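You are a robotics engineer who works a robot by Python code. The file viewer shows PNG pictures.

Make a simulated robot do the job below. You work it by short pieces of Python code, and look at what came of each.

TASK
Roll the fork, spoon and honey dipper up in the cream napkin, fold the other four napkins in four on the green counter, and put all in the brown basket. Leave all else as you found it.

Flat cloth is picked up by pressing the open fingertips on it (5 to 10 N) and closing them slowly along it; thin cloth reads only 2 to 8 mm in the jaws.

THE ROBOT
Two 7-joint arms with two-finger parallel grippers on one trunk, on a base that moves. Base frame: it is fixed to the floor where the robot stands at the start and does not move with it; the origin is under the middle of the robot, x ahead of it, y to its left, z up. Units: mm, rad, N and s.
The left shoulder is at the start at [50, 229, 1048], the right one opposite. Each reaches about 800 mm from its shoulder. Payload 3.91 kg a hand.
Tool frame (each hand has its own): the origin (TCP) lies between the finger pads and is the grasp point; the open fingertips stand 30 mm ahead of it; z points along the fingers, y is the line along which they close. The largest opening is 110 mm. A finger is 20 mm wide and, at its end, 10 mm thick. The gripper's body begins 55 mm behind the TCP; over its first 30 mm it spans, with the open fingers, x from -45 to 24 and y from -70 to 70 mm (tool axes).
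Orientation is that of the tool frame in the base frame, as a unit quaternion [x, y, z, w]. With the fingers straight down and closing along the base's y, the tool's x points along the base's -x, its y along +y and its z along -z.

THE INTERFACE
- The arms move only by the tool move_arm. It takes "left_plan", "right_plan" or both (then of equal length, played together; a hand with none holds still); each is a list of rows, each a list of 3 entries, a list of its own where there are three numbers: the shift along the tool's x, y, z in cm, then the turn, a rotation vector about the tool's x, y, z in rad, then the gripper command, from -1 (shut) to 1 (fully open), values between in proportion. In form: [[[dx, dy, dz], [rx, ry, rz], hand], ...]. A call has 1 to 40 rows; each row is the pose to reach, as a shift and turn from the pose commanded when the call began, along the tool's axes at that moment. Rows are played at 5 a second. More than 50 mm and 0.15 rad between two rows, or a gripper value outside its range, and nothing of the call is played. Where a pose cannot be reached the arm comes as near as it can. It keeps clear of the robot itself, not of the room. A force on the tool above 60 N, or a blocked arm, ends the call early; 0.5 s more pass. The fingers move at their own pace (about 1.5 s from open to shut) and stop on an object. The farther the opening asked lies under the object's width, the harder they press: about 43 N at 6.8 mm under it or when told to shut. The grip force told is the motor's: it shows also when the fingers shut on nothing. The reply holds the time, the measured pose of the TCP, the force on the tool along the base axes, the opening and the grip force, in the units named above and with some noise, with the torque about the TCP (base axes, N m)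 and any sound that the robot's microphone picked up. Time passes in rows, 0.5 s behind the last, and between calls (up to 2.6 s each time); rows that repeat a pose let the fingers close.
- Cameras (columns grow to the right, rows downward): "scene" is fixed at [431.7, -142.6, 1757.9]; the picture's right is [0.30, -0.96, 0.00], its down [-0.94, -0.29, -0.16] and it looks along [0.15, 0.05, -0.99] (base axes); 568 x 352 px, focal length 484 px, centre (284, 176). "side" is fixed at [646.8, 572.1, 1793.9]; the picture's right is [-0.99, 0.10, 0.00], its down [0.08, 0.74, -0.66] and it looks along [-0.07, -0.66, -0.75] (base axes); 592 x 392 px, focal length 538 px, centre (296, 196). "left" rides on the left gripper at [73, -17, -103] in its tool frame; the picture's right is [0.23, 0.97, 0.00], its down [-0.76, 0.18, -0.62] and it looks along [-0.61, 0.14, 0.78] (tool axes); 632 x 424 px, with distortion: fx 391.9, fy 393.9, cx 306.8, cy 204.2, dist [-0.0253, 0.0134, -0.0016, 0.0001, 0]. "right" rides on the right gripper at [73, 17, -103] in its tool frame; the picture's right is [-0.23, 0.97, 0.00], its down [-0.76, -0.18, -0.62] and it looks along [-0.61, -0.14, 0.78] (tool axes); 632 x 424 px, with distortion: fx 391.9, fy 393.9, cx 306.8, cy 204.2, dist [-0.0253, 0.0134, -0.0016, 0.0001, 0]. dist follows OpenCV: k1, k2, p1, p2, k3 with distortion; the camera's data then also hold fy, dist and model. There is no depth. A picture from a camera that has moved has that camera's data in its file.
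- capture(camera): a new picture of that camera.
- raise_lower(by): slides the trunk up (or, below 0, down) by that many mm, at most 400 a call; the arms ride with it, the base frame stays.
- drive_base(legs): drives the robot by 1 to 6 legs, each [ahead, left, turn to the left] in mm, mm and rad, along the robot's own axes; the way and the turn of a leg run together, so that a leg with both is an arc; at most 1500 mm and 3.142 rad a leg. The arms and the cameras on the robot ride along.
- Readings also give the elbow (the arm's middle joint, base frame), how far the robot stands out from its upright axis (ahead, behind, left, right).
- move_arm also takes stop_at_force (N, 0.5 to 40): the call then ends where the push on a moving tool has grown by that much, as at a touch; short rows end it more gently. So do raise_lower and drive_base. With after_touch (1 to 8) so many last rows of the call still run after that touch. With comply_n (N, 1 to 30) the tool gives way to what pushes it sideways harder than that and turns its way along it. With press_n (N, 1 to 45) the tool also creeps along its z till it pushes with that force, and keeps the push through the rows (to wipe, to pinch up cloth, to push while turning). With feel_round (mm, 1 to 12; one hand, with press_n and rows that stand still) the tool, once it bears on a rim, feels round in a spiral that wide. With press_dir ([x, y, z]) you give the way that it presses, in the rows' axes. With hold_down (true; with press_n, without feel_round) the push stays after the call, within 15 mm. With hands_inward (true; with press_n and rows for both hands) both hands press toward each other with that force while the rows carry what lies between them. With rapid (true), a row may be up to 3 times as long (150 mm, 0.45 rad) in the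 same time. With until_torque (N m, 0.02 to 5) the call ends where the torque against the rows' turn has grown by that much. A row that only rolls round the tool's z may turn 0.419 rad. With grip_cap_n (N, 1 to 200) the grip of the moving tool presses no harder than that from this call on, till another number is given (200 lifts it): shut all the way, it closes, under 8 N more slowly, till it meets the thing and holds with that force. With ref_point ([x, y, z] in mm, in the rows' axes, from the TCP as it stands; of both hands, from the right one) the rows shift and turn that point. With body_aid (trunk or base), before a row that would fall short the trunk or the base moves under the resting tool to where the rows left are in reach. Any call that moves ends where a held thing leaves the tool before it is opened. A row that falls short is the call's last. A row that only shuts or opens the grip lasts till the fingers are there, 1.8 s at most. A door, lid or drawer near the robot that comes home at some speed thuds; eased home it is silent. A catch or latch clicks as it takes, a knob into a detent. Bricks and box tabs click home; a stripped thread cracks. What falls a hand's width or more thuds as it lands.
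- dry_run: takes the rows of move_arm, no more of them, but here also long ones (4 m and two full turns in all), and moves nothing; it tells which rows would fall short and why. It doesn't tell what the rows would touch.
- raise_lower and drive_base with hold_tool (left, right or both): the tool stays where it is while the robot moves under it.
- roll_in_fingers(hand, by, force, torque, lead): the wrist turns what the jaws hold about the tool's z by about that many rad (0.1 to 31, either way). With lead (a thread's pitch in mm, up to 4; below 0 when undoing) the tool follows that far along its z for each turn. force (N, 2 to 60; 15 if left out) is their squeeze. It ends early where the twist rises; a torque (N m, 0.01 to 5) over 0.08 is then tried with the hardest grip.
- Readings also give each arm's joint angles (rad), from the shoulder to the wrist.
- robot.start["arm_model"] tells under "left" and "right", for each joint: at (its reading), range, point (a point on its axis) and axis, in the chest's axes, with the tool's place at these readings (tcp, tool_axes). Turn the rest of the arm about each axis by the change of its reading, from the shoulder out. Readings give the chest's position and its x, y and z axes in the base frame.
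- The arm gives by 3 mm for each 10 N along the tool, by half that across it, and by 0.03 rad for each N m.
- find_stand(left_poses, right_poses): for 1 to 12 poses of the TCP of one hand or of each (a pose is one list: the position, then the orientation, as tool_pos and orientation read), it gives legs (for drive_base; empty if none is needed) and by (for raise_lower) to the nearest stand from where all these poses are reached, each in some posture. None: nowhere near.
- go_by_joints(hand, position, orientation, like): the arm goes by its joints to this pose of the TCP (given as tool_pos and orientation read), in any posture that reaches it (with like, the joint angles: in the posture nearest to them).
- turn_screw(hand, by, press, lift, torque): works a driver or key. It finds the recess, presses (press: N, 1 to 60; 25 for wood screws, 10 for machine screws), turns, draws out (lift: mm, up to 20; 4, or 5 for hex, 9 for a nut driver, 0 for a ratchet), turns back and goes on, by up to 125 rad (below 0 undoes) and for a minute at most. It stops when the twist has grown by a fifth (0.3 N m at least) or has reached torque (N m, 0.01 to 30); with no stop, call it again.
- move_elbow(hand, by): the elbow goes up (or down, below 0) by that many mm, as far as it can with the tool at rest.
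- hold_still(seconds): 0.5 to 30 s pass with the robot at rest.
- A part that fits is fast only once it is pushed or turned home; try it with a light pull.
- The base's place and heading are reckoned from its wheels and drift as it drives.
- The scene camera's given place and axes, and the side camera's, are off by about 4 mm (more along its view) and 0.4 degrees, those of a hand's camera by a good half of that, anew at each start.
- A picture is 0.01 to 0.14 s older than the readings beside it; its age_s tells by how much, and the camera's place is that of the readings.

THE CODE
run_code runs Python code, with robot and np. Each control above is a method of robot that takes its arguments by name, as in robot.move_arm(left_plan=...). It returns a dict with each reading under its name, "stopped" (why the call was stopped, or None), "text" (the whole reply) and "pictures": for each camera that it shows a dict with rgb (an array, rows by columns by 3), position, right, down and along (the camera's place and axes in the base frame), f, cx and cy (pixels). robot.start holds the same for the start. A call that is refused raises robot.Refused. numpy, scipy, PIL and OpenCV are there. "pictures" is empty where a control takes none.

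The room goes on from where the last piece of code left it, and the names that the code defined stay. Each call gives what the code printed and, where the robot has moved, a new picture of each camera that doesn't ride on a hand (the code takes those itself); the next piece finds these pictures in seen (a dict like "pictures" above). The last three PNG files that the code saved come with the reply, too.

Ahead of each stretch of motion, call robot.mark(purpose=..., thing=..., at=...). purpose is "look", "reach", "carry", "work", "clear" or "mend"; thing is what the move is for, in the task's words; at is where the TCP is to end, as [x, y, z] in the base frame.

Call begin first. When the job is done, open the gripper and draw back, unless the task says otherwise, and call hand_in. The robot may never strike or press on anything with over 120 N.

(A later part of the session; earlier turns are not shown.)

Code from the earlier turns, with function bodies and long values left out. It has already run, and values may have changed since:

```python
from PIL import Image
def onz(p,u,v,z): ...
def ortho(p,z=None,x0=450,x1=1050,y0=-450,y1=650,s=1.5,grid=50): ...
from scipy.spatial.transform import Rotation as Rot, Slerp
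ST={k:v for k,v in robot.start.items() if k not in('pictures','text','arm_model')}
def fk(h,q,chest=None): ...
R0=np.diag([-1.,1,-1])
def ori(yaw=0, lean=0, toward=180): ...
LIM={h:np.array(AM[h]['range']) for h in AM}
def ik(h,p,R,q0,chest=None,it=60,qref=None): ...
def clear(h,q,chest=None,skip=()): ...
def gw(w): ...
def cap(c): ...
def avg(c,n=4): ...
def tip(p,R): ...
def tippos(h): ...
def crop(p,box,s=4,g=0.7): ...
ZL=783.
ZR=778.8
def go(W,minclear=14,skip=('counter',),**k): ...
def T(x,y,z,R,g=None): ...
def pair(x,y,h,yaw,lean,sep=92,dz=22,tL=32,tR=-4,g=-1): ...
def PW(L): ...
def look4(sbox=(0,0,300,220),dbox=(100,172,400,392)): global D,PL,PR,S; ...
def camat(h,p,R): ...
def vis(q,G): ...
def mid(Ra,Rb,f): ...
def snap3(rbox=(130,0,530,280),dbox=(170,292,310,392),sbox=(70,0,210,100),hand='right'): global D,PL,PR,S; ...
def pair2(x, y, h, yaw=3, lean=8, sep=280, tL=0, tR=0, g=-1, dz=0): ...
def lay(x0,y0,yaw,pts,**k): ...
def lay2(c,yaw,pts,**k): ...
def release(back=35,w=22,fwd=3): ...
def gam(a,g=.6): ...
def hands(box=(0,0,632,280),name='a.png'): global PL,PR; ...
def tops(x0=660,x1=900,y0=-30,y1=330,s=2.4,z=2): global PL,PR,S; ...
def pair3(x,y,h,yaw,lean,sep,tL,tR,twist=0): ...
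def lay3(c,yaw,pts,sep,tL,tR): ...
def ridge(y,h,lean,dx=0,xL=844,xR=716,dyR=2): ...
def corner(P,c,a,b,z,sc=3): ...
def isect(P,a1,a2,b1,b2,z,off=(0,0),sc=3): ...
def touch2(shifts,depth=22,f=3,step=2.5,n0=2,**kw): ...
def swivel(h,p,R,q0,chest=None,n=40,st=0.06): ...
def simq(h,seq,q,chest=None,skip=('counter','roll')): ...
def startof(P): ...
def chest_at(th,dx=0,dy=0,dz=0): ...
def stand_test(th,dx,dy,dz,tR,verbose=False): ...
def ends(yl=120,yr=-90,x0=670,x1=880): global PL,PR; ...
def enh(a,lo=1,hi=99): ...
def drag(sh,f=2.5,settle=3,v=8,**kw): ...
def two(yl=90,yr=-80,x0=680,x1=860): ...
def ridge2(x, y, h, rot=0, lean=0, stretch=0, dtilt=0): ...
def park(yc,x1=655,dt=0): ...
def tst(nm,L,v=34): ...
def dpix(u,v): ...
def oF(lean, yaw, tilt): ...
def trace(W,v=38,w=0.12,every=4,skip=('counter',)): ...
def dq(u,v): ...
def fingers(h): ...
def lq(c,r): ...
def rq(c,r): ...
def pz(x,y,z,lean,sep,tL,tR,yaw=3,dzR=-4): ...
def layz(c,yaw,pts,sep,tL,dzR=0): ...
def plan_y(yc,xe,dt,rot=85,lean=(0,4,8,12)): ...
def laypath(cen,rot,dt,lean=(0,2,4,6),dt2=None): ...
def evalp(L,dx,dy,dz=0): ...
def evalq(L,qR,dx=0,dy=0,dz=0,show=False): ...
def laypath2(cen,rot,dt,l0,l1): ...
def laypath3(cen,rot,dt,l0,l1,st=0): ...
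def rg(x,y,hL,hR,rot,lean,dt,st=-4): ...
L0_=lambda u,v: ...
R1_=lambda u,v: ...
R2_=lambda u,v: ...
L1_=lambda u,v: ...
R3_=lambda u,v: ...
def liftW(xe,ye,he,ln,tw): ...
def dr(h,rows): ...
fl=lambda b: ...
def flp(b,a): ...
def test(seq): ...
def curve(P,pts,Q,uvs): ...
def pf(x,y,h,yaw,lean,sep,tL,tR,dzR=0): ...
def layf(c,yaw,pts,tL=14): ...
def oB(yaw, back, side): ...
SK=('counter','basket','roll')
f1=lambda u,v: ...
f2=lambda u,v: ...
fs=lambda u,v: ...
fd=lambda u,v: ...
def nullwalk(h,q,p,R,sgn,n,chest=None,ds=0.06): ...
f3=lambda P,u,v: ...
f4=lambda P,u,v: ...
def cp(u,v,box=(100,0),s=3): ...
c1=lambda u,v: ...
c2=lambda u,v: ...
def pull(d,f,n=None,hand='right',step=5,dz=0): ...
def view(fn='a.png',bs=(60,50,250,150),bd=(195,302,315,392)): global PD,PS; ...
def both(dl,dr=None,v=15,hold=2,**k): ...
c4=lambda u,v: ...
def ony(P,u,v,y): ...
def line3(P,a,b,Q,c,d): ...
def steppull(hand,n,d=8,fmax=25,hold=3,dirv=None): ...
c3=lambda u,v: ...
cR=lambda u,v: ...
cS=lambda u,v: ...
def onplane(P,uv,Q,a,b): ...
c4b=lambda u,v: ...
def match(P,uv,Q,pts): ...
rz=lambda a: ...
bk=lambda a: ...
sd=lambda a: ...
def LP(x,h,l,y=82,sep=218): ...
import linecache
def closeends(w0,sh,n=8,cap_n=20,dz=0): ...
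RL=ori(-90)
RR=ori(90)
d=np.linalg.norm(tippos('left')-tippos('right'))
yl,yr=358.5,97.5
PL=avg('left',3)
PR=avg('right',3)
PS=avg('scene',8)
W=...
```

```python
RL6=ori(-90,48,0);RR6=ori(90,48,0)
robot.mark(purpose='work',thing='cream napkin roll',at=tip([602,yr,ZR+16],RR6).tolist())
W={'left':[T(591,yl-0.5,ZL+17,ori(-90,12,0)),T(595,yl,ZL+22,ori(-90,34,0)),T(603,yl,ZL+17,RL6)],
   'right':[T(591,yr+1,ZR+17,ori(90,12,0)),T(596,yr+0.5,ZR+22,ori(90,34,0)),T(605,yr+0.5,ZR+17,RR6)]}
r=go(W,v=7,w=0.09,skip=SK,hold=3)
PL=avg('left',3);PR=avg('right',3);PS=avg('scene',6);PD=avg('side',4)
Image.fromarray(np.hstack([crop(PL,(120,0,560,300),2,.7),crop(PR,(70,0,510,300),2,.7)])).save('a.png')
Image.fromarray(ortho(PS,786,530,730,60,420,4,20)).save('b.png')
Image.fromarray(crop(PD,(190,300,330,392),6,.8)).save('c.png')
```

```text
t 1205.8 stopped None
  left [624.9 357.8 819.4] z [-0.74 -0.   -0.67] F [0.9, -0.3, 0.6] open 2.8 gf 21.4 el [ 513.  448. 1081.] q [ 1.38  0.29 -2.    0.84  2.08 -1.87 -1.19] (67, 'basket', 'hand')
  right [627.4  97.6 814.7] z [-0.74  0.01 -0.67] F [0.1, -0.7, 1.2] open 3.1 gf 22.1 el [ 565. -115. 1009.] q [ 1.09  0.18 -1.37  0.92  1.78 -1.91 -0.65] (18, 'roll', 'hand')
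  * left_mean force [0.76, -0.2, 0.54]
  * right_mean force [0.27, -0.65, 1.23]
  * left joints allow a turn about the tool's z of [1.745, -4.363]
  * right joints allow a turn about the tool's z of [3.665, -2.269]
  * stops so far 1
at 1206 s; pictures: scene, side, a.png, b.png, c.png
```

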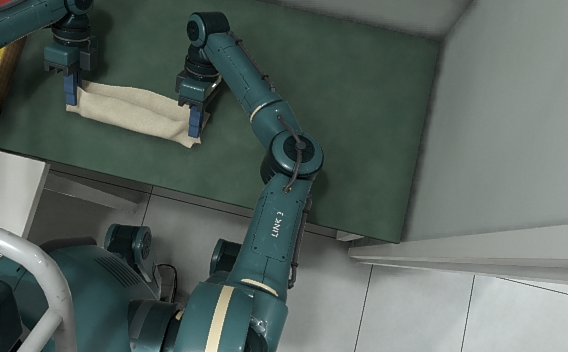

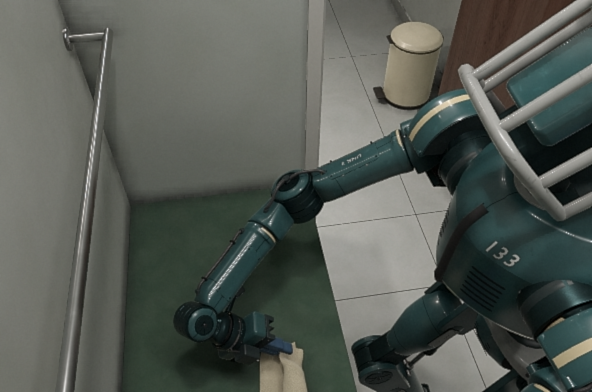

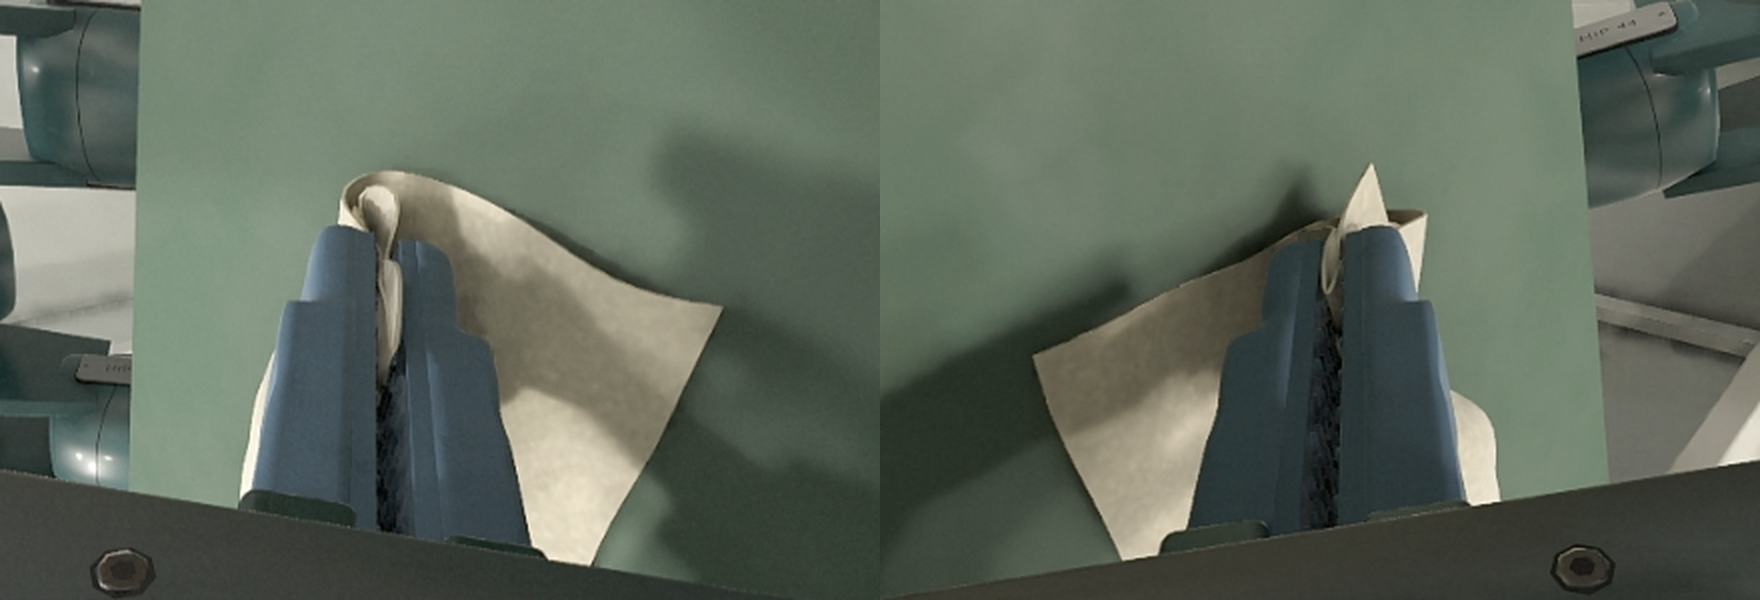

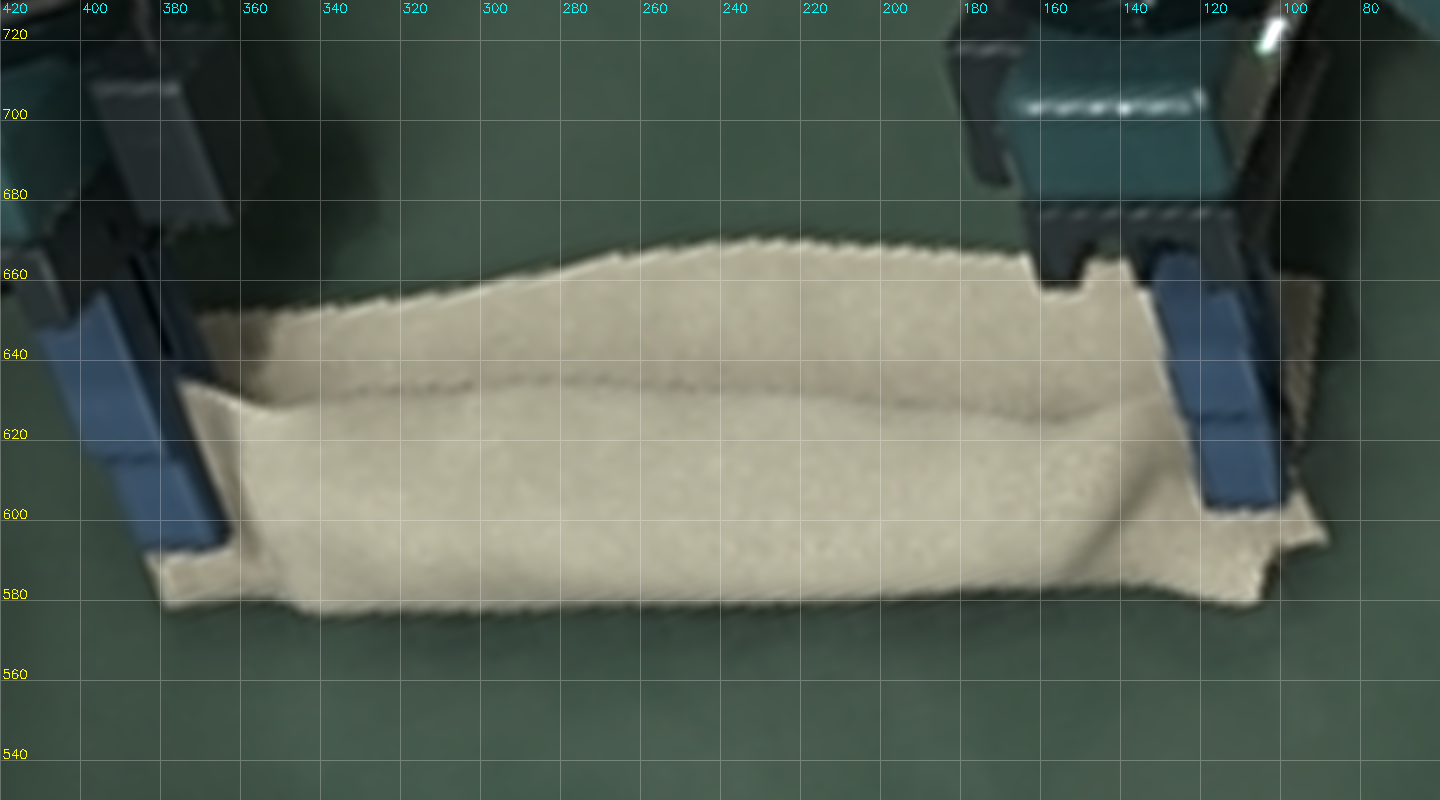

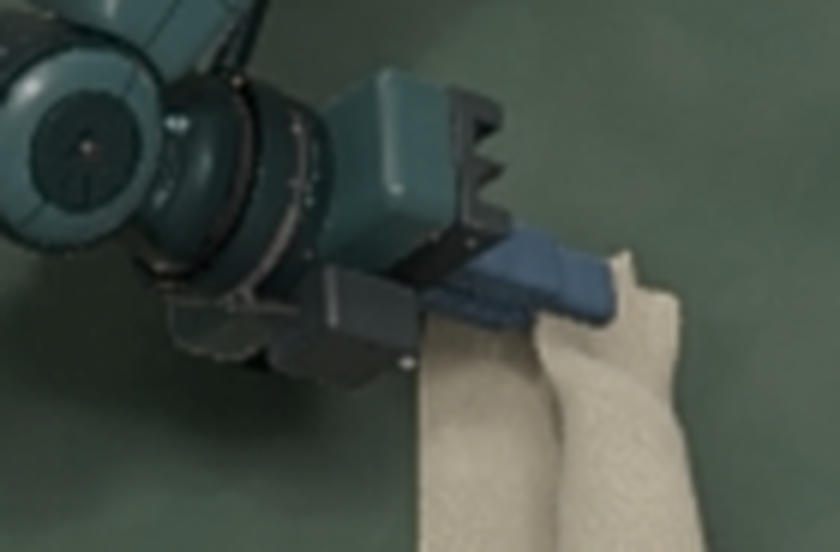

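```python
robot.mark(purpose='reach',thing='cream napkin roll',at=tip([615,yr,ZR+50],RR).tolist())
W={'left':[T(604,yl,ZL+17,RL6,gw(14)),T(640,yl+1,ZL+32,ori(-90,44,0),gw(20)),T(648,yl+1,ZL+56,ori(-90,24,0),gw(50)),T(616,yl,ZL+56,RL,gw(76))],
   'right':[T(606,yr+0.5,ZR+17,RR6,gw(14)),T(642,yr-0.5,ZR+32,ori(90,44,0),gw(20)),T(650,yr-1,ZR+56,ori(90,24,0),gw(50)),T(616,yr,ZR+56,RR,gw(76))]}
trace(W,v=[2,8,12,12],skip=SK,every=6)
r=go(W,v=[2,8,12,12],skip=SK,hold=1,grip_cap_n=200)
PL=avg('left',5);PR=avg('right',5);PS=avg('scene',6);PD=avg('side',4)
Image.fromarray(np.hstack([crop(PL,(120,0,460,300),2,.7),crop(PR,(170,0,510,300),2,.7)])).save('a.png')
Image.fromarray(np.hstack([ortho(PL,788,540,700,260,400,5,10),ortho(PR,784,540,700,60,200,5,10)])).save('b.png')
Image.fromarray(ortho(PS,786,530,730,60,420,4,20)).save('c.png')
```

```text
left 5 0 [ 1.4   0.21 -1.99  0.65  2.06 -1.9  -1.28] [ 522.  423. 1086.] (81, 'back', 'fore')
    left 11 0 [ 1.68  0.69 -2.01  1.68  1.71 -1.28 -0.77] [ 454.  553. 1166.] (175, 'white', 'hand')
    left 13 0 [ 1.71  0.77 -2.04  1.86  1.57 -1.19 -0.63] [ 435.  571. 1171.] (155, 'white', 'hand')
  worst (81, 'back', 'fore', 5)
    right 5 0 [ 1.17  0.12 -1.38  0.78  1.74 -1.93 -0.73] [ 574.  -97. 1029.] (94, 'back', 'fore')
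    right 11 0 [ 1.23  0.43 -1.44  1.68  1.38 -1.62 -0.22] [ 573. -191. 1053.] (105, 'part', 'upper')
    right 13 0 [ 1.23  0.46 -1.47  1.84  1.26 -1.6  -0.09] [ 571. -200. 1053.] (97, 'part', 'upper')
  worst (94, 'back', 'fore', 5)
every row is in reach
gap 170.6
t 1209.4 stopped None
  left [616.5 359.5 868.7] z [-0.   -0.01 -1.  ] F [0.4, 0.3, 0.9] open 76.3 gf 0.1 el [ 434.  572. 1170.] q [ 1.71  0.78 -2.04  1.85  1.57 -1.19 -0.65] (103, 'basket', 'hand')
  right [616.2  97.2 864.8] z [-0. -0. -1.] F [0.4, 0.5, 1.1] open 76.6 gf 0.2 el [ 571. -200. 1054.] q [ 1.24  0.46 -1.48  1.83  1.27 -1.59 -0.09] (96, 'part', 'upper')
  * left joints allow a turn about the tool's z of [2.269, -3.665]
  * right joints allow a turn about the tool's z of [3.316, -2.967]
  * stops so far 1
at 1209 s; pictures: scene, side, a.png, b.png, c.png
```

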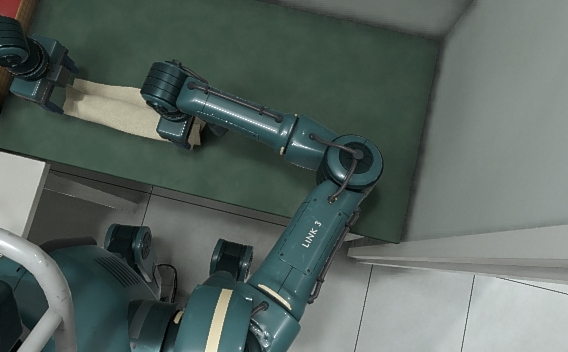

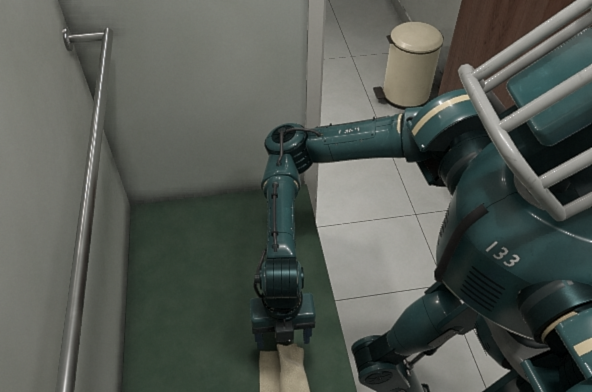

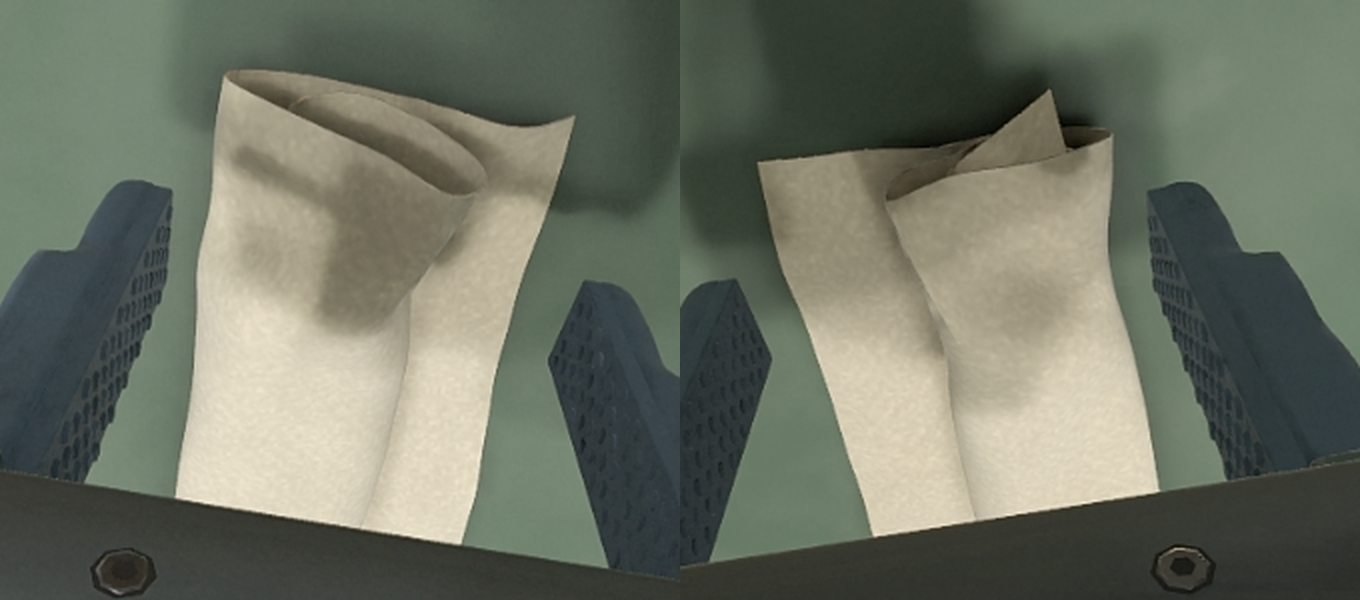

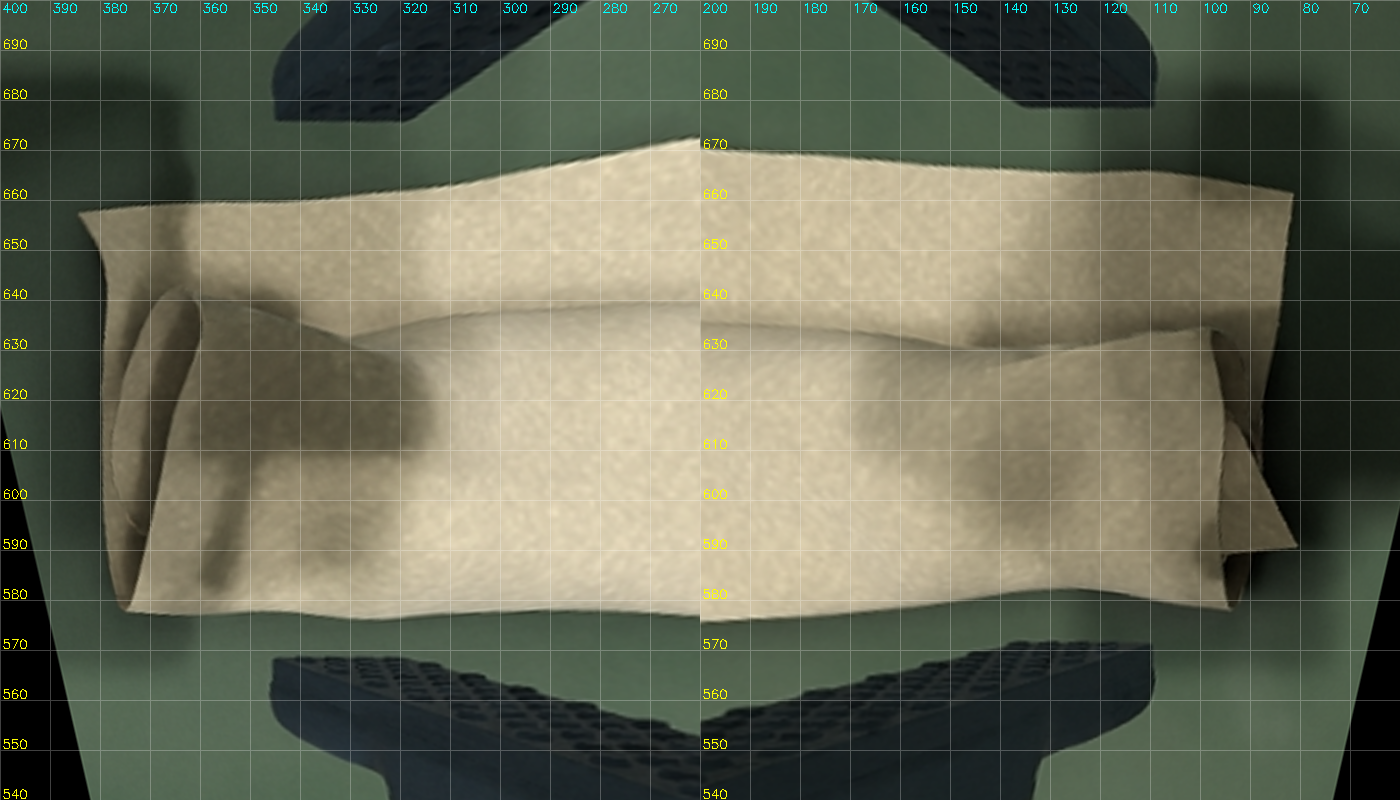

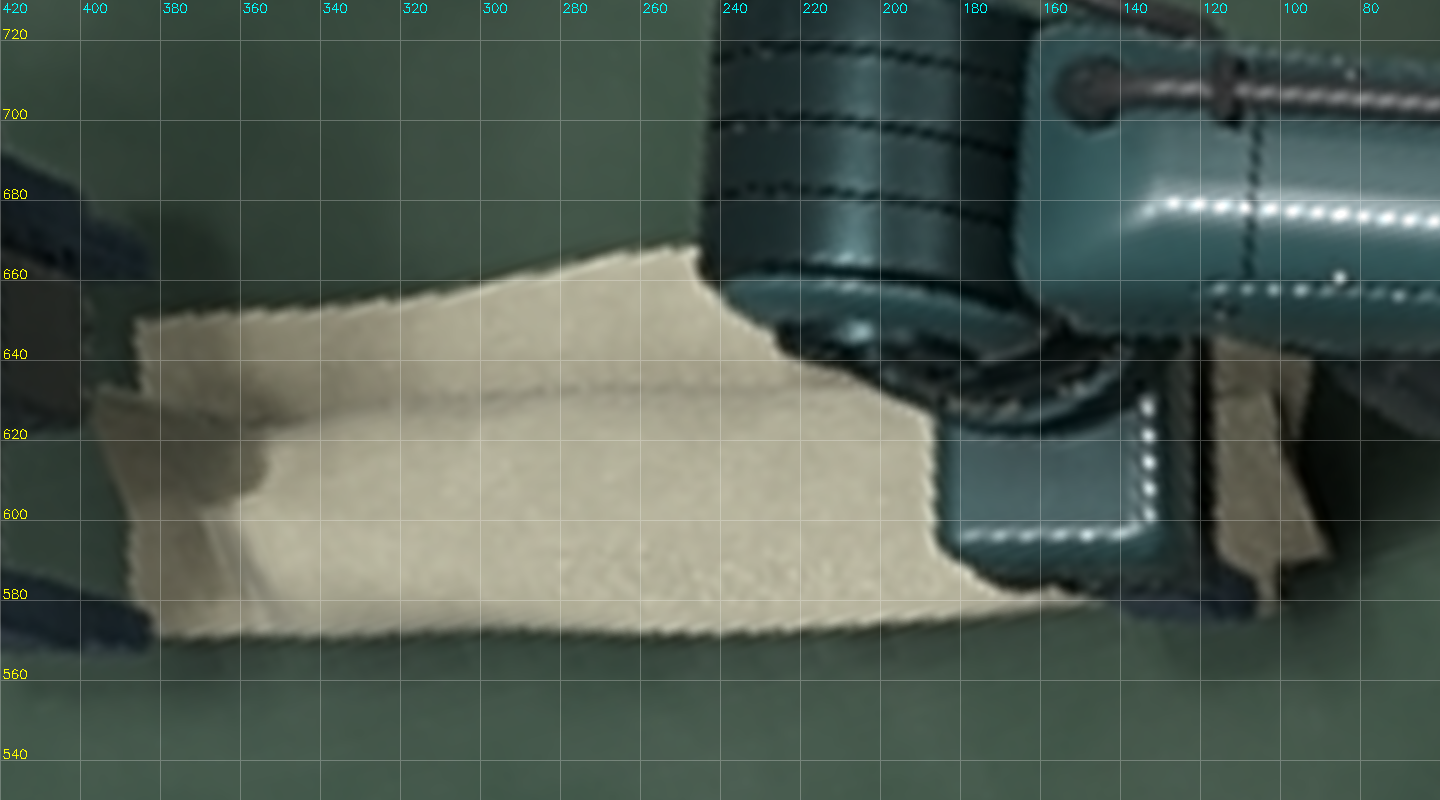

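```python
def solve(h,p,R,chest,q0=None,n=10):
    q=np.array(ST[h+'_joint angles']) if q0 is None else q0
    t0,R0_,_,_=fk(h,q,chest)
    for t in np.linspace(0,1,n+1)[1:]:
        q,e=ik(h,t0+(p-t0)*t,Slerp([0,1],Rot.from_matrix([R0_,R]))(t).as_matrix(),q,chest)
    return q,e
for th in (0.3,0.45,0.6,0.75):
  for psi in (0,15):
    for L in (0,12,22):
        out=[]
        a=np.radians(psi);u=np.array([-np.sin(a),np.cos(a)]);c=np.array([600,688.])
        for h,sg,yw in (('right',-1,90),('left',1,-90)):
            R=ori(yw+psi,L,-90+psi);xy=c+sg*130*u
            ch=chest_at(th,dz=-40)
            q,e=solve(h,tip([xy[0],xy[1],812],R),R,ch)
            out.append((round(e),round(q[3],2),round(np.minimum(q-LIM[h][:,0],LIM[h][:,1]-q).min(),2),clear(h,q,ch,skip=SK)))
        print(th,psi,L,out)
PS=avg('scene',6);PD=avg('side',6)
Image.fromarray(crop(PS,(0,130,330,352),4,.6)).save('a.png')
Image.fromarray(crop(PD,(300,200,592,392),4,.6)).save('b.png')
```

```text
0.3 0 0 [(348, np.float64(0.05), np.float64(0.02), (60, 'back', 'hand')), (765, np.float64(1.61), np.float64(0.19), (232, 'left', 'fore'))]
0.3 0 12 [(382, np.float64(0.05), np.float64(0.02), (44, 'back', 'hand')), (0, np.float64(0.47), np.float64(0.44), (80, 'left', 'hand'))]
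0.3 0 22 [(456, np.float64(0.82), np.float64(0.02), (78, 'back', 'hand')), (0, np.float64(0.79), np.float64(0.47), (107, 'left', 'hand'))]
0.3 15 0 [(197, np.float64(0.64), np.float64(0.02), (142, 'white', 'hand')), (0, np.float64(0.2), np.float64(0.17), (51, 'left', 'hand'))]
0.3 15 12 [(319, np.float64(0.05), np.float64(0.02), (72, 'back', 'hand')), (0, np.float64(0.71), np.float64(0.52), (81, 'left', 'hand'))]
0.3 15 22 [(125, np.float64(0.5), np.float64(0.02), (149, 'white', 'hand')), (0, np.float64(0.88), np.float64(0.43), (107, 'left', 'hand'))]
0.45 0 0 [(1507, np.float64(0.05), np.float64(0.02), (298, 'frame', 'upper')), (1800, np.float64(0.05), np.float64(0.02), (239, 'white', 'upper'))]
0.45 0 12 [(225, np.float64(0.05), np.float64(0.02), (81, 'back', 'hand')), (1835, np.float64(0.05), np.float64(0.02), (239, 'white', 'upper'))]
0.45 0 22 [(71, np.float64(0.48), np.float64(0.02), (136, 'white', 'hand')), (0, np.float64(0.36), np.float64(0.33), (107, 'left', 'hand'))]
0.45 15 0 [(435, np.float64(2.05), np.float64(0.47), (163, 'white', 'hand')), (626, np.float64(0.05), np.float64(0.02), (78, 'left', 'fore'))]
0.45 15 12 [(539, np.float64(0.05), np.float64(0.02), (122, 'back', 'fore')), (64, np.float64(0.05), np.float64(0.02), (111, 'left', 'hand'))]
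0.45 15 22 [(262, np.float64(0.28), np.float64(0.02), (148, 'back', 'hand')), (0, np.float64(0.56), np.float64(0.5), (107, 'left', 'hand'))]
0.6 0 0 [(84, np.float64(0.85), np.float64(0.2), (117, 'white', 'hand')), (1821, np.float64(0.05), np.float64(0.02), (248, 'white', 'upper'))]
0.6 0 12 [(112, np.float64(0.18), np.float64(0.02), (157, 'back', 'hand')), (458, np.float64(0.05), np.float64(0.02), (-14, 'left', 'hand'))]
0.6 0 22 [(0, np.float64(0.75), np.float64(0.19), (114, 'white', 'hand')), (1806, np.float64(0.05), np.float64(0.02), (248, 'white', 'upper'))]
0.6 15 0 [(139, np.float64(0.69), np.float64(0.19), (145, 'white', 'hand')), (1784, np.float64(0.05), np.float64(0.02), (248, 'white', 'upper'))]
0.6 15 12 [(90, np.float64(0.05), np.float64(0.02), (142, 'back', 'hand')), (1819, np.float64(0.05), np.float64(0.02), (248, 'white', 'upper'))]
0.6 15 22 [(21, np.float64(0.18), np.float64(0.02), (158, 'white', 'hand')), (1803, np.float64(0.05), np.float64(0.02), (248, 'white', 'upper'))]
0.75 0 0 [(54, np.float64(0.81), np.float64(0.3), (116, 'white', 'hand')), (593, np.float64(0.05), np.float64(0.02), (7, 'left', 'hand'))]
0.75 0 12 [(0, np.float64(0.76), np.float64(0.3), (121, 'white', 'hand')), (1839, np.float64(0.05), np.float64(0.02), (255, 'white', 'upper'))]
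0.75 0 22 [(0, np.float64(1.04), np.float64(0.46), (114, 'white', 'hand')), (577, np.float64(0.05), np.float64(0.02), (-10, 'left', 'hand'))]
0.75 15 0 [(201, np.float64(1.64), np.float64(0.49), (120, 'white', 'hand')), (1800, np.float64(0.05), np.float64(0.02), (255, 'white', 'upper'))]
0.75 15 12 [(0, np.float64(0.45), np.float64(0.22), (152, 'white', 'hand')), (1835, np.float64(0.05), np.float64(0.02), (255, 'white', 'upper'))]
0.75 15 22 [(0, np.float64(0.8), np.float64(0.42), (149, 'white', 'hand')), (570, np.float64(0.7), np.float64(0.02), (74, 'white', 'hand'))]
at 1209 s; pictures: a.png, b.png
```

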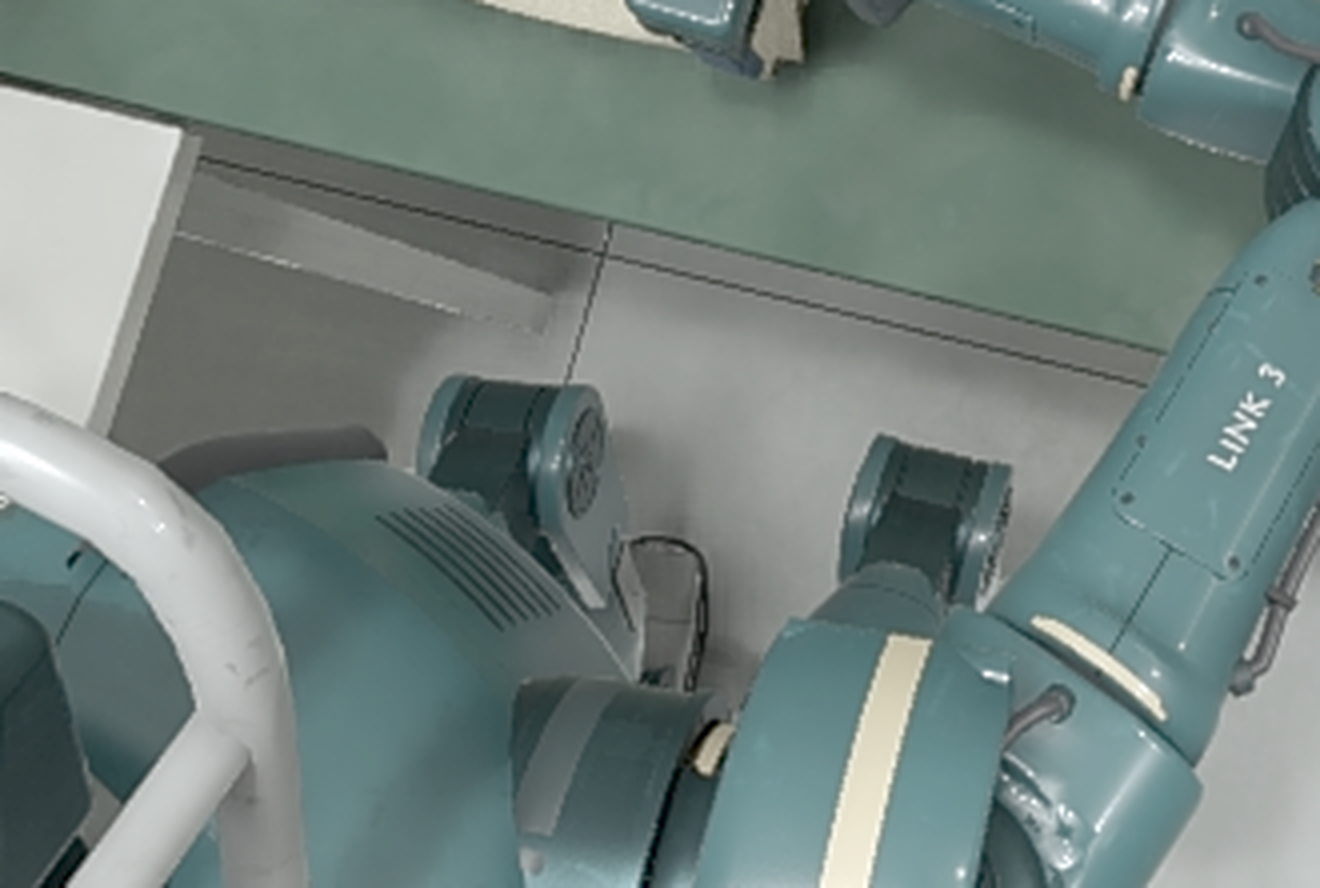

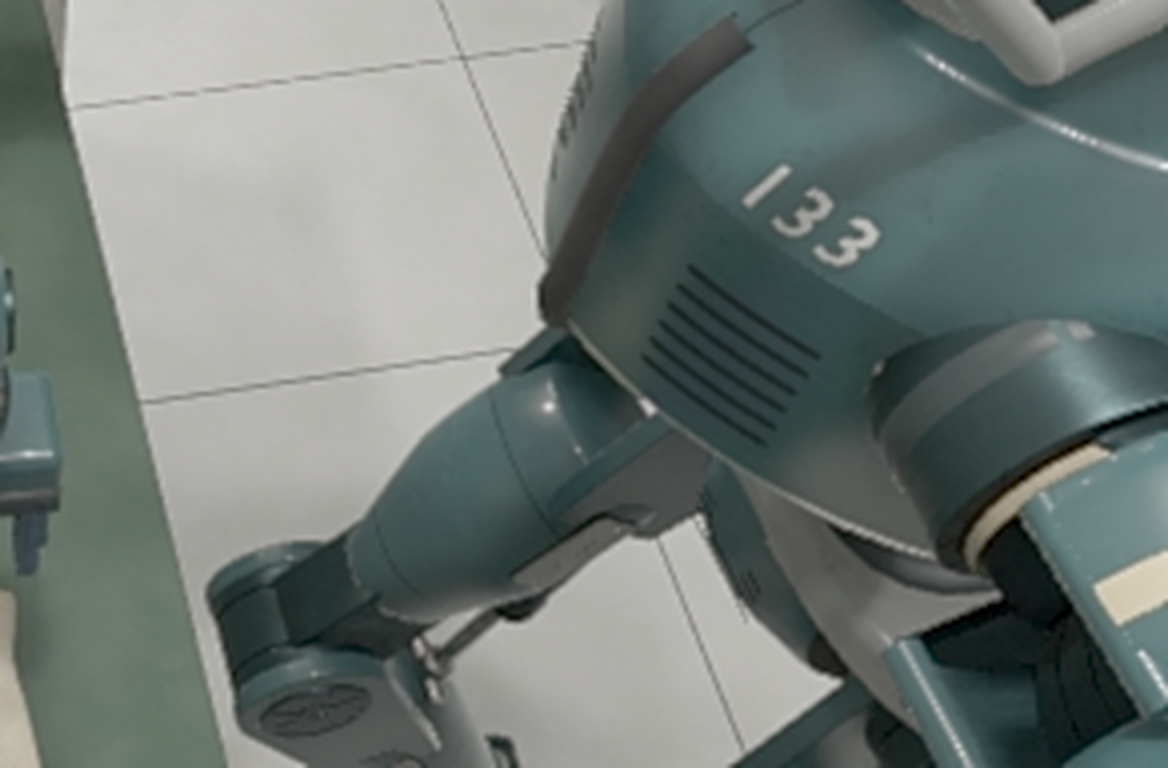

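```python
S=lambda u,v:(PS,u/4-.5,130+v/4-.5);D=lambda u,v:(PD,300+u/4-.5,200+v/4-.5)
# right knee: inner disc face centre seen by side cam; outer by scene cam
for z in (400,450,500,550):
    print(z,'Rknee front',[onz(*S(u,v),z).round()[:2].tolist() for u,v in [(880,437),(1012,467)]],'Lknee front',[onz(*S(u,v),z).round()[:2].tolist() for u,v in [(450,376),(597,387)]],
      'side R',[onz(*D(u,v),z).round()[:2].tolist() for u,v in [(207,590),(238,715),(312,708)]])
print('leg foot',[onz(*S(u,v),0).round()[:2].tolist() for u,v in [(545,335),(555,292)]])
print('leg top',[onz(*S(u,v),650).round()[:2].tolist() for u,v in [(178,232),(195,165)]])
for z in (740,760,780): print('table edge',z,[onz(*S(u,v),z).round()[:2].tolist() for u,v in [(183,128),(90,425),(203,138),(108,440)]])
print('counter edge',[onz(*S(u,v),781).round()[:2].tolist() for u,v in [(200,123),(610,222),(1165,352)]])
print('plinth line',[onz(*S(u,v),0).round()[:2].tolist() for u,v in [(200,157),(605,255),(1148,386)]])
C=np.array(ST['chest axes']).T;c=np.array(ST['chest position'])
for h in ('left','right'):
    t,R_,P,A=fk(h,ST[h+'_joint angles']);print(h,((P-c)@C).round(),np.linalg.norm(P[5]-tippos(h)).round(),LIM[h].round(2).tolist())
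q=lambda R:Rot.from_matrix(R).as_quat().tolist()
for L in (0,20):
    Rr=ori(90,L,-90);Rl=ori(-90,L,-90)
    print(robot.find_stand(left_poses=[tip([570,820,812],Rl).tolist()+q(Rl)],right_poses=[tip([570,560,812],Rr).tolist()+q(Rr)]).get('text'))
```

```text
400 Rknee front [[417.0, 41.0], [424.0, -53.0]] Lknee front [[368.0, 342.0], [391.0, 241.0]] side R [[424.0, -84.0], [419.0, 6.0], [369.0, 6.0]]
450 Rknee front [[417.0, 34.0], [425.0, -57.0]] Lknee front [[370.0, 324.0], [393.0, 227.0]] side R [[432.0, -60.0], [427.0, 26.0], [379.0, 27.0]]
500 Rknee front [[418.0, 27.0], [425.0, -60.0]] Lknee front [[373.0, 306.0], [394.0, 213.0]] side R [[440.0, -37.0], [435.0, 47.0], [389.0, 47.0]]
550 Rknee front [[419.0, 21.0], [425.0, -63.0]] Lknee front [[375.0, 288.0], [396.0, 199.0]] side R [[448.0, -13.0], [444.0, 67.0], [399.0, 67.0]]
leg foot [[410.0, 415.0], [449.0, 420.0]]
leg top [[411.0, 432.0], [450.0, 437.0]]
table edge 740 [[466.0, 403.0], [304.0, 391.0], [464.0, 391.0], [300.0, 379.0]]
table edge 760 [[465.0, 393.0], [307.0, 381.0], [463.0, 381.0], [302.0, 369.0]]
table edge 780 [[464.0, 382.0], [309.0, 370.0], [463.0, 370.0], [305.0, 359.0]]
counter edge [[469.0, 374.0], [483.0, 155.0], [504.0, -134.0]]
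plinth line [[470.0, 775.0], [495.0, 388.0], [528.0, -122.0]]
left [[  50.  165.    0.]
 [  50.  229.    0.]
 [ 116.  294.    9.]
 [ 283.  434.   23.]
 [ 344.  366.  -12.]
 [ 437.  201.  -88.]
 [ 437.  201. -143.]] 220.0 [[-1.15, 2.97], [-0.4, 2.57], [-2.57, 2.57], [0.03, 2.51], [-2.86, 2.86], [-2.01, 2.01], [-3.0, 3.0]]
right [[  50. -165.    0.]
 [  50. -229.    0.]
 [ 129. -270.  -27.]
 [ 321. -349.  -92.]
 [ 360. -259.  -96.]
 [ 404.  -60.  -92.]
 [ 404.  -60. -147.]] 220.0 [[-1.15, 2.97], [-0.4, 2.57], [-2.57, 2.57], [0.03, 2.51], [-2.86, 2.86], [-2.01, 2.01], [-3.0, 3.0]]
legs: None
by: None
legs: None
by: None
at 1209 s; pictures: scene, side
```

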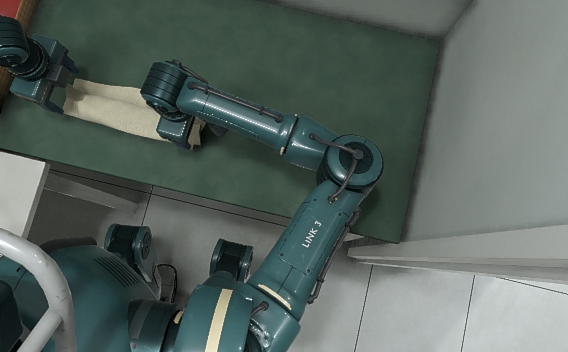

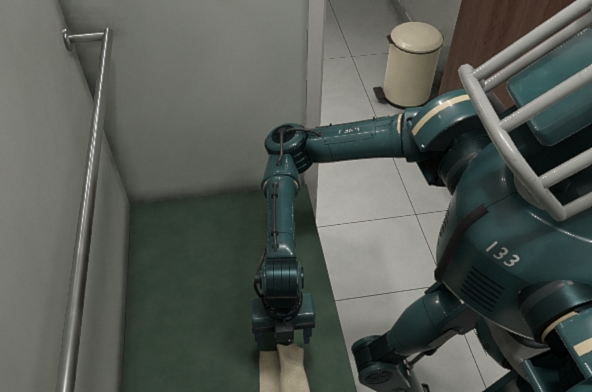

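```python
for h in ('left','right'):
    q=np.array(ST[h+'_joint angles'])
    print(h,[(a,round(float(np.linalg.norm((lambda P:P[5]-P[1])(fk(h,np.r_[q[:3],a,q[4:]])[2]))))) for a in (0.03,0.3,0.5,0.7,1.0)])
def sh(h,th,bx=207,by=106,cz=1146):
    s=1 if h=='left' else -1
    return np.array([bx+50*np.cos(th)-s*229*np.sin(th),by+50*np.sin(th)+s*229*np.cos(th),cz])
def need(h,xy,th,psi,lim=640,cz=1146,z=812,bx=207,by=106,beta=0):
    # smallest lean along the roll (toward -y), with lean beta about the roll, that brings the wrist within lim
    for L in range(0,50):
        R=ori(0,beta,psi)@R0.T@ori((90 if h=='right' else -90)+psi,L,-90+psi)
        w=np.r_[xy,z]-R[:,2]*220
        if np.linalg.norm(w-sh(h,th,bx,by,cz))<lim: return L
    return 99
for cx,cy,psi in [(560,690,0),(600,690,0),(590,680,15),(610,668,30),(635,650,45),(660,625,60)]:
    a=np.radians(psi);u=np.array([-np.sin(a),np.cos(a)]);c=np.array([cx,cy])
    print((cx,cy,psi),[(th,need('right',c-130*u,th,psi),need('left',c+130*u,th,psi)) for th in (0.124,0.25,0.35,0.45,0.55,0.65,0.8)])
```

```text
left [(0.03, 611), (0.3, 609), (0.5, 601), (0.7, 587), (1.0, 555)]
right [(0.03, 611), (0.3, 609), (0.5, 601), (0.7, 587), (1.0, 554)]
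(560, 690, 0) [(0.124, 32, 0), (0.25, 24, 0), (0.35, 18, 0), (0.45, 12, 2), (0.55, 7, 9), (0.65, 1, 18), (0.8, 0, 36)]
(600, 690, 0) [(0.124, 41, 0), (0.25, 31, 0), (0.35, 23, 5), (0.45, 17, 12), (0.55, 10, 21), (0.65, 4, 34), (0.8, 0, 99)]
(590, 680, 15) [(0.124, 99, 0), (0.25, 49, 0), (0.35, 33, 0), (0.45, 22, 0), (0.55, 14, 6), (0.65, 6, 19), (0.8, 0, 99)]
(610, 668, 30) [(0.124, 99, 0), (0.25, 99, 0), (0.35, 99, 0), (0.45, 99, 0), (0.55, 99, 0), (0.65, 21, 7), (0.8, 2, 99)]
(635, 650, 45) [(0.124, 99, 0), (0.25, 99, 0), (0.35, 99, 0), (0.45, 99, 0), (0.55, 99, 0), (0.65, 99, 0), (0.8, 99, 99)]
(660, 625, 60) [(0.124, 99, 0), (0.25, 99, 0), (0.35, 99, 0), (0.45, 99, 0), (0.55, 99, 0), (0.65, 99, 0), (0.8, 99, 0)]
at 1209 s; pictures: none, as the robot has not moved
```

```python
for bx,by,cz in [(207,106,1146),(207,106,1090),(200,150,1146),(200,180,1146)]:
  print('base',bx,by,cz)
  for cx,cy,psi in [(550,690,0),(590,690,0),(570,684,10)]:
    a=np.radians(psi);u=np.array([-np.sin(a),np.cos(a)]);c=np.array([cx,cy])
    print('  ',(cx,cy,psi),[(th,need('right',c-130*u,th,psi,600,cz,812,bx,by),need('left',c+130*u,th,psi,600,cz,812,bx,by)) for th in (0.25,0.35,0.45,0.55,0.65)])
print(ST['stands out'])
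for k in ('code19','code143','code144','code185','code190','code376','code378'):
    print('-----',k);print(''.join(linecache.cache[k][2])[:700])
```

```text
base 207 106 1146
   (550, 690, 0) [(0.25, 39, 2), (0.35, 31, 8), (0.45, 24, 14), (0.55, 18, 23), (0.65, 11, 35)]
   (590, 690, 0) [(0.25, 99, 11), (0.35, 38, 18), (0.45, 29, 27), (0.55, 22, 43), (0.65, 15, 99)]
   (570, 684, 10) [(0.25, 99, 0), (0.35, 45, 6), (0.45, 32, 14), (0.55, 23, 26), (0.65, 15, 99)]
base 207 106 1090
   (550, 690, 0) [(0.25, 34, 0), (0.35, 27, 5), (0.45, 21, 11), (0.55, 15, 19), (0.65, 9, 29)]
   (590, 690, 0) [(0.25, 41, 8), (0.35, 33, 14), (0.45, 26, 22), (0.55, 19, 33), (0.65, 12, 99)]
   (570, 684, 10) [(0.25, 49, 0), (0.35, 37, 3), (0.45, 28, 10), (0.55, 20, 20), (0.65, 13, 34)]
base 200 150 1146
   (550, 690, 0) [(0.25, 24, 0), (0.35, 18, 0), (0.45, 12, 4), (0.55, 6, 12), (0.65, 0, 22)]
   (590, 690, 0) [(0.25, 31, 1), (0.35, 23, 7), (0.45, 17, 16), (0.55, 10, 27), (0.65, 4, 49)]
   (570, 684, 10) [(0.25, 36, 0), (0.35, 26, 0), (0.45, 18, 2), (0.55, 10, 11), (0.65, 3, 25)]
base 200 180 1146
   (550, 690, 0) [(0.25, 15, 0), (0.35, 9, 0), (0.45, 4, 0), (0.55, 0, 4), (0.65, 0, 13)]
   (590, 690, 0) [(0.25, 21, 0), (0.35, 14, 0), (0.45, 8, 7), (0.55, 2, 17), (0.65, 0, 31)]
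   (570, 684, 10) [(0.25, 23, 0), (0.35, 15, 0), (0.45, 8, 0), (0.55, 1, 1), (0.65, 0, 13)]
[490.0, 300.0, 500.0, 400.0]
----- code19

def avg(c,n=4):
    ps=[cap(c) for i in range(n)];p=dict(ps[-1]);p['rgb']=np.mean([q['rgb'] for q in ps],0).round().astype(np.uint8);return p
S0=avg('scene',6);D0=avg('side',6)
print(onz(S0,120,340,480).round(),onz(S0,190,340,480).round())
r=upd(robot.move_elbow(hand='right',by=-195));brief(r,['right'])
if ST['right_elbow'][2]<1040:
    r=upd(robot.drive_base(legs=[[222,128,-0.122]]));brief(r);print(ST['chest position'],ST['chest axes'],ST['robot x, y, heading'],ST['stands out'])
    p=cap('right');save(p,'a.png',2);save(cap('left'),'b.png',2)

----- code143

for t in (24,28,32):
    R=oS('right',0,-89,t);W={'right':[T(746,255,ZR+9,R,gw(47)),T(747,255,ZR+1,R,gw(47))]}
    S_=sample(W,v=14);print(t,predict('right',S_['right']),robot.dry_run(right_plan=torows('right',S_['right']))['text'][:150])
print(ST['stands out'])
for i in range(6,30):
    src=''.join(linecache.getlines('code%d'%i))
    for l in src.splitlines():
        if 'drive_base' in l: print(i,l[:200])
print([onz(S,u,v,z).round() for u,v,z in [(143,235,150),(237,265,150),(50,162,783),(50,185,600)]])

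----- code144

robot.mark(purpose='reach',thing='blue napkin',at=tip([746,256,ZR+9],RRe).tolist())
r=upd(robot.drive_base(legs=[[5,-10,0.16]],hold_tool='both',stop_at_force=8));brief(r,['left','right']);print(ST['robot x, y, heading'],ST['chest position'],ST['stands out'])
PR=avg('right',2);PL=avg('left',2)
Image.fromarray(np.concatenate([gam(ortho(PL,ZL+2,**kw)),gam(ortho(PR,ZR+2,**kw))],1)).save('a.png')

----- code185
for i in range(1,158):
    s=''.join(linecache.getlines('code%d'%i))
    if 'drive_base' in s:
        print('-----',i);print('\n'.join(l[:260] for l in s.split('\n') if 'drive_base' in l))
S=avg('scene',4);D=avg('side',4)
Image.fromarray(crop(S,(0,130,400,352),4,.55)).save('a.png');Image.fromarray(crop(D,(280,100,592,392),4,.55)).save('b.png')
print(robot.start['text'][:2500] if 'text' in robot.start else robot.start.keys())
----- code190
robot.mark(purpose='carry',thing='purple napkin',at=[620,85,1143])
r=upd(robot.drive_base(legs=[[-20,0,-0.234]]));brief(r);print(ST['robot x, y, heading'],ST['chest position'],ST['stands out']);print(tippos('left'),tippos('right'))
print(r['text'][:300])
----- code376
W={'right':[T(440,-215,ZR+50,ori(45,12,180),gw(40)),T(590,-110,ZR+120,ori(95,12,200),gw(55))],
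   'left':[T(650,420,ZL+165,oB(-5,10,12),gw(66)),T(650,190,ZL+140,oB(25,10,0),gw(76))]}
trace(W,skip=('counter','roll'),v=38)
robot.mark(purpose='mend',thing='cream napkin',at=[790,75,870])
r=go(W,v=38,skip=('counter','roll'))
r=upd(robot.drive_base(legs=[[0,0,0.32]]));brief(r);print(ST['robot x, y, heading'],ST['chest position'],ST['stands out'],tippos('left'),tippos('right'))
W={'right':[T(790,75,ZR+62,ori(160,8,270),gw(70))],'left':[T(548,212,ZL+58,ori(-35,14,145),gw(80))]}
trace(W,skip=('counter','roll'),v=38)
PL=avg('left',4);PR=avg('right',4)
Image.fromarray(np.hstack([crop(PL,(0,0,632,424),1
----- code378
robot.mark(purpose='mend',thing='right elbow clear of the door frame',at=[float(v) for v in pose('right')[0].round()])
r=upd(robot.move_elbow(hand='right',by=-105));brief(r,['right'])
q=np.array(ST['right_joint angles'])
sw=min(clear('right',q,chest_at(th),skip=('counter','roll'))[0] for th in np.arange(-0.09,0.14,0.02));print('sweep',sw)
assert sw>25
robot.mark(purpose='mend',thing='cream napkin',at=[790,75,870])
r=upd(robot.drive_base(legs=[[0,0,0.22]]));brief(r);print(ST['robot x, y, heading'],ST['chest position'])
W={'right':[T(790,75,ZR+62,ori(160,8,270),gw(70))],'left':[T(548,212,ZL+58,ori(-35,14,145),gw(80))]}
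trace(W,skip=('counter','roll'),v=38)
at 1209 s; pictures: none, as the robot has not moved
```

```python
robot.mark(purpose='reach',thing='cream napkin roll',at=tip([607,100,ZR+4],RR).tolist())
W={'left':[T(610,360,ZL+30,RL,gw(78)),T(609,360,ZL+4.5,RL,gw(78))],'right':[T(608,99.5,ZR+30,RR,gw(70)),T(607,99.5,ZR+4,RR,gw(70))]}
r=go(W,v=[12,7],skip=SK,hold=1)
A=cap('left');B=cap('right')
Image.fromarray(np.hstack([crop(A,(100,20,500,300),2,.7),crop(B,(130,20,530,300),2,.7)])).save('a.png')
```

```text
t 1211.5 stopped None
  left [608.9 359.9 817.6] z [ 0.    0.01 -1.  ] F [0.2, 0.1, 0.9] open 76.3 gf 0.2 el [ 441.  567. 1145.] q [ 1.6   0.75 -2.07  1.83  1.46 -1.11 -0.6 ] (71, 'basket', 'hand')
  right [607.3  99.4 811.9] z [ 0.01  0.   -1.  ] F [0.3, 0.4, 0.9] open 69.8 gf 0.1 el [ 563. -197. 1032.] q [ 1.16  0.45 -1.56  1.8   1.17 -1.5  -0.08] (55, 'roll', 'hand')
  * left joints allow a turn about the tool's z of [2.269, -3.665]
  * right joints allow a turn about the tool's z of [3.491, -2.967]
  * stops so far 1
at 1212 s; pictures: scene, side, a.png
```

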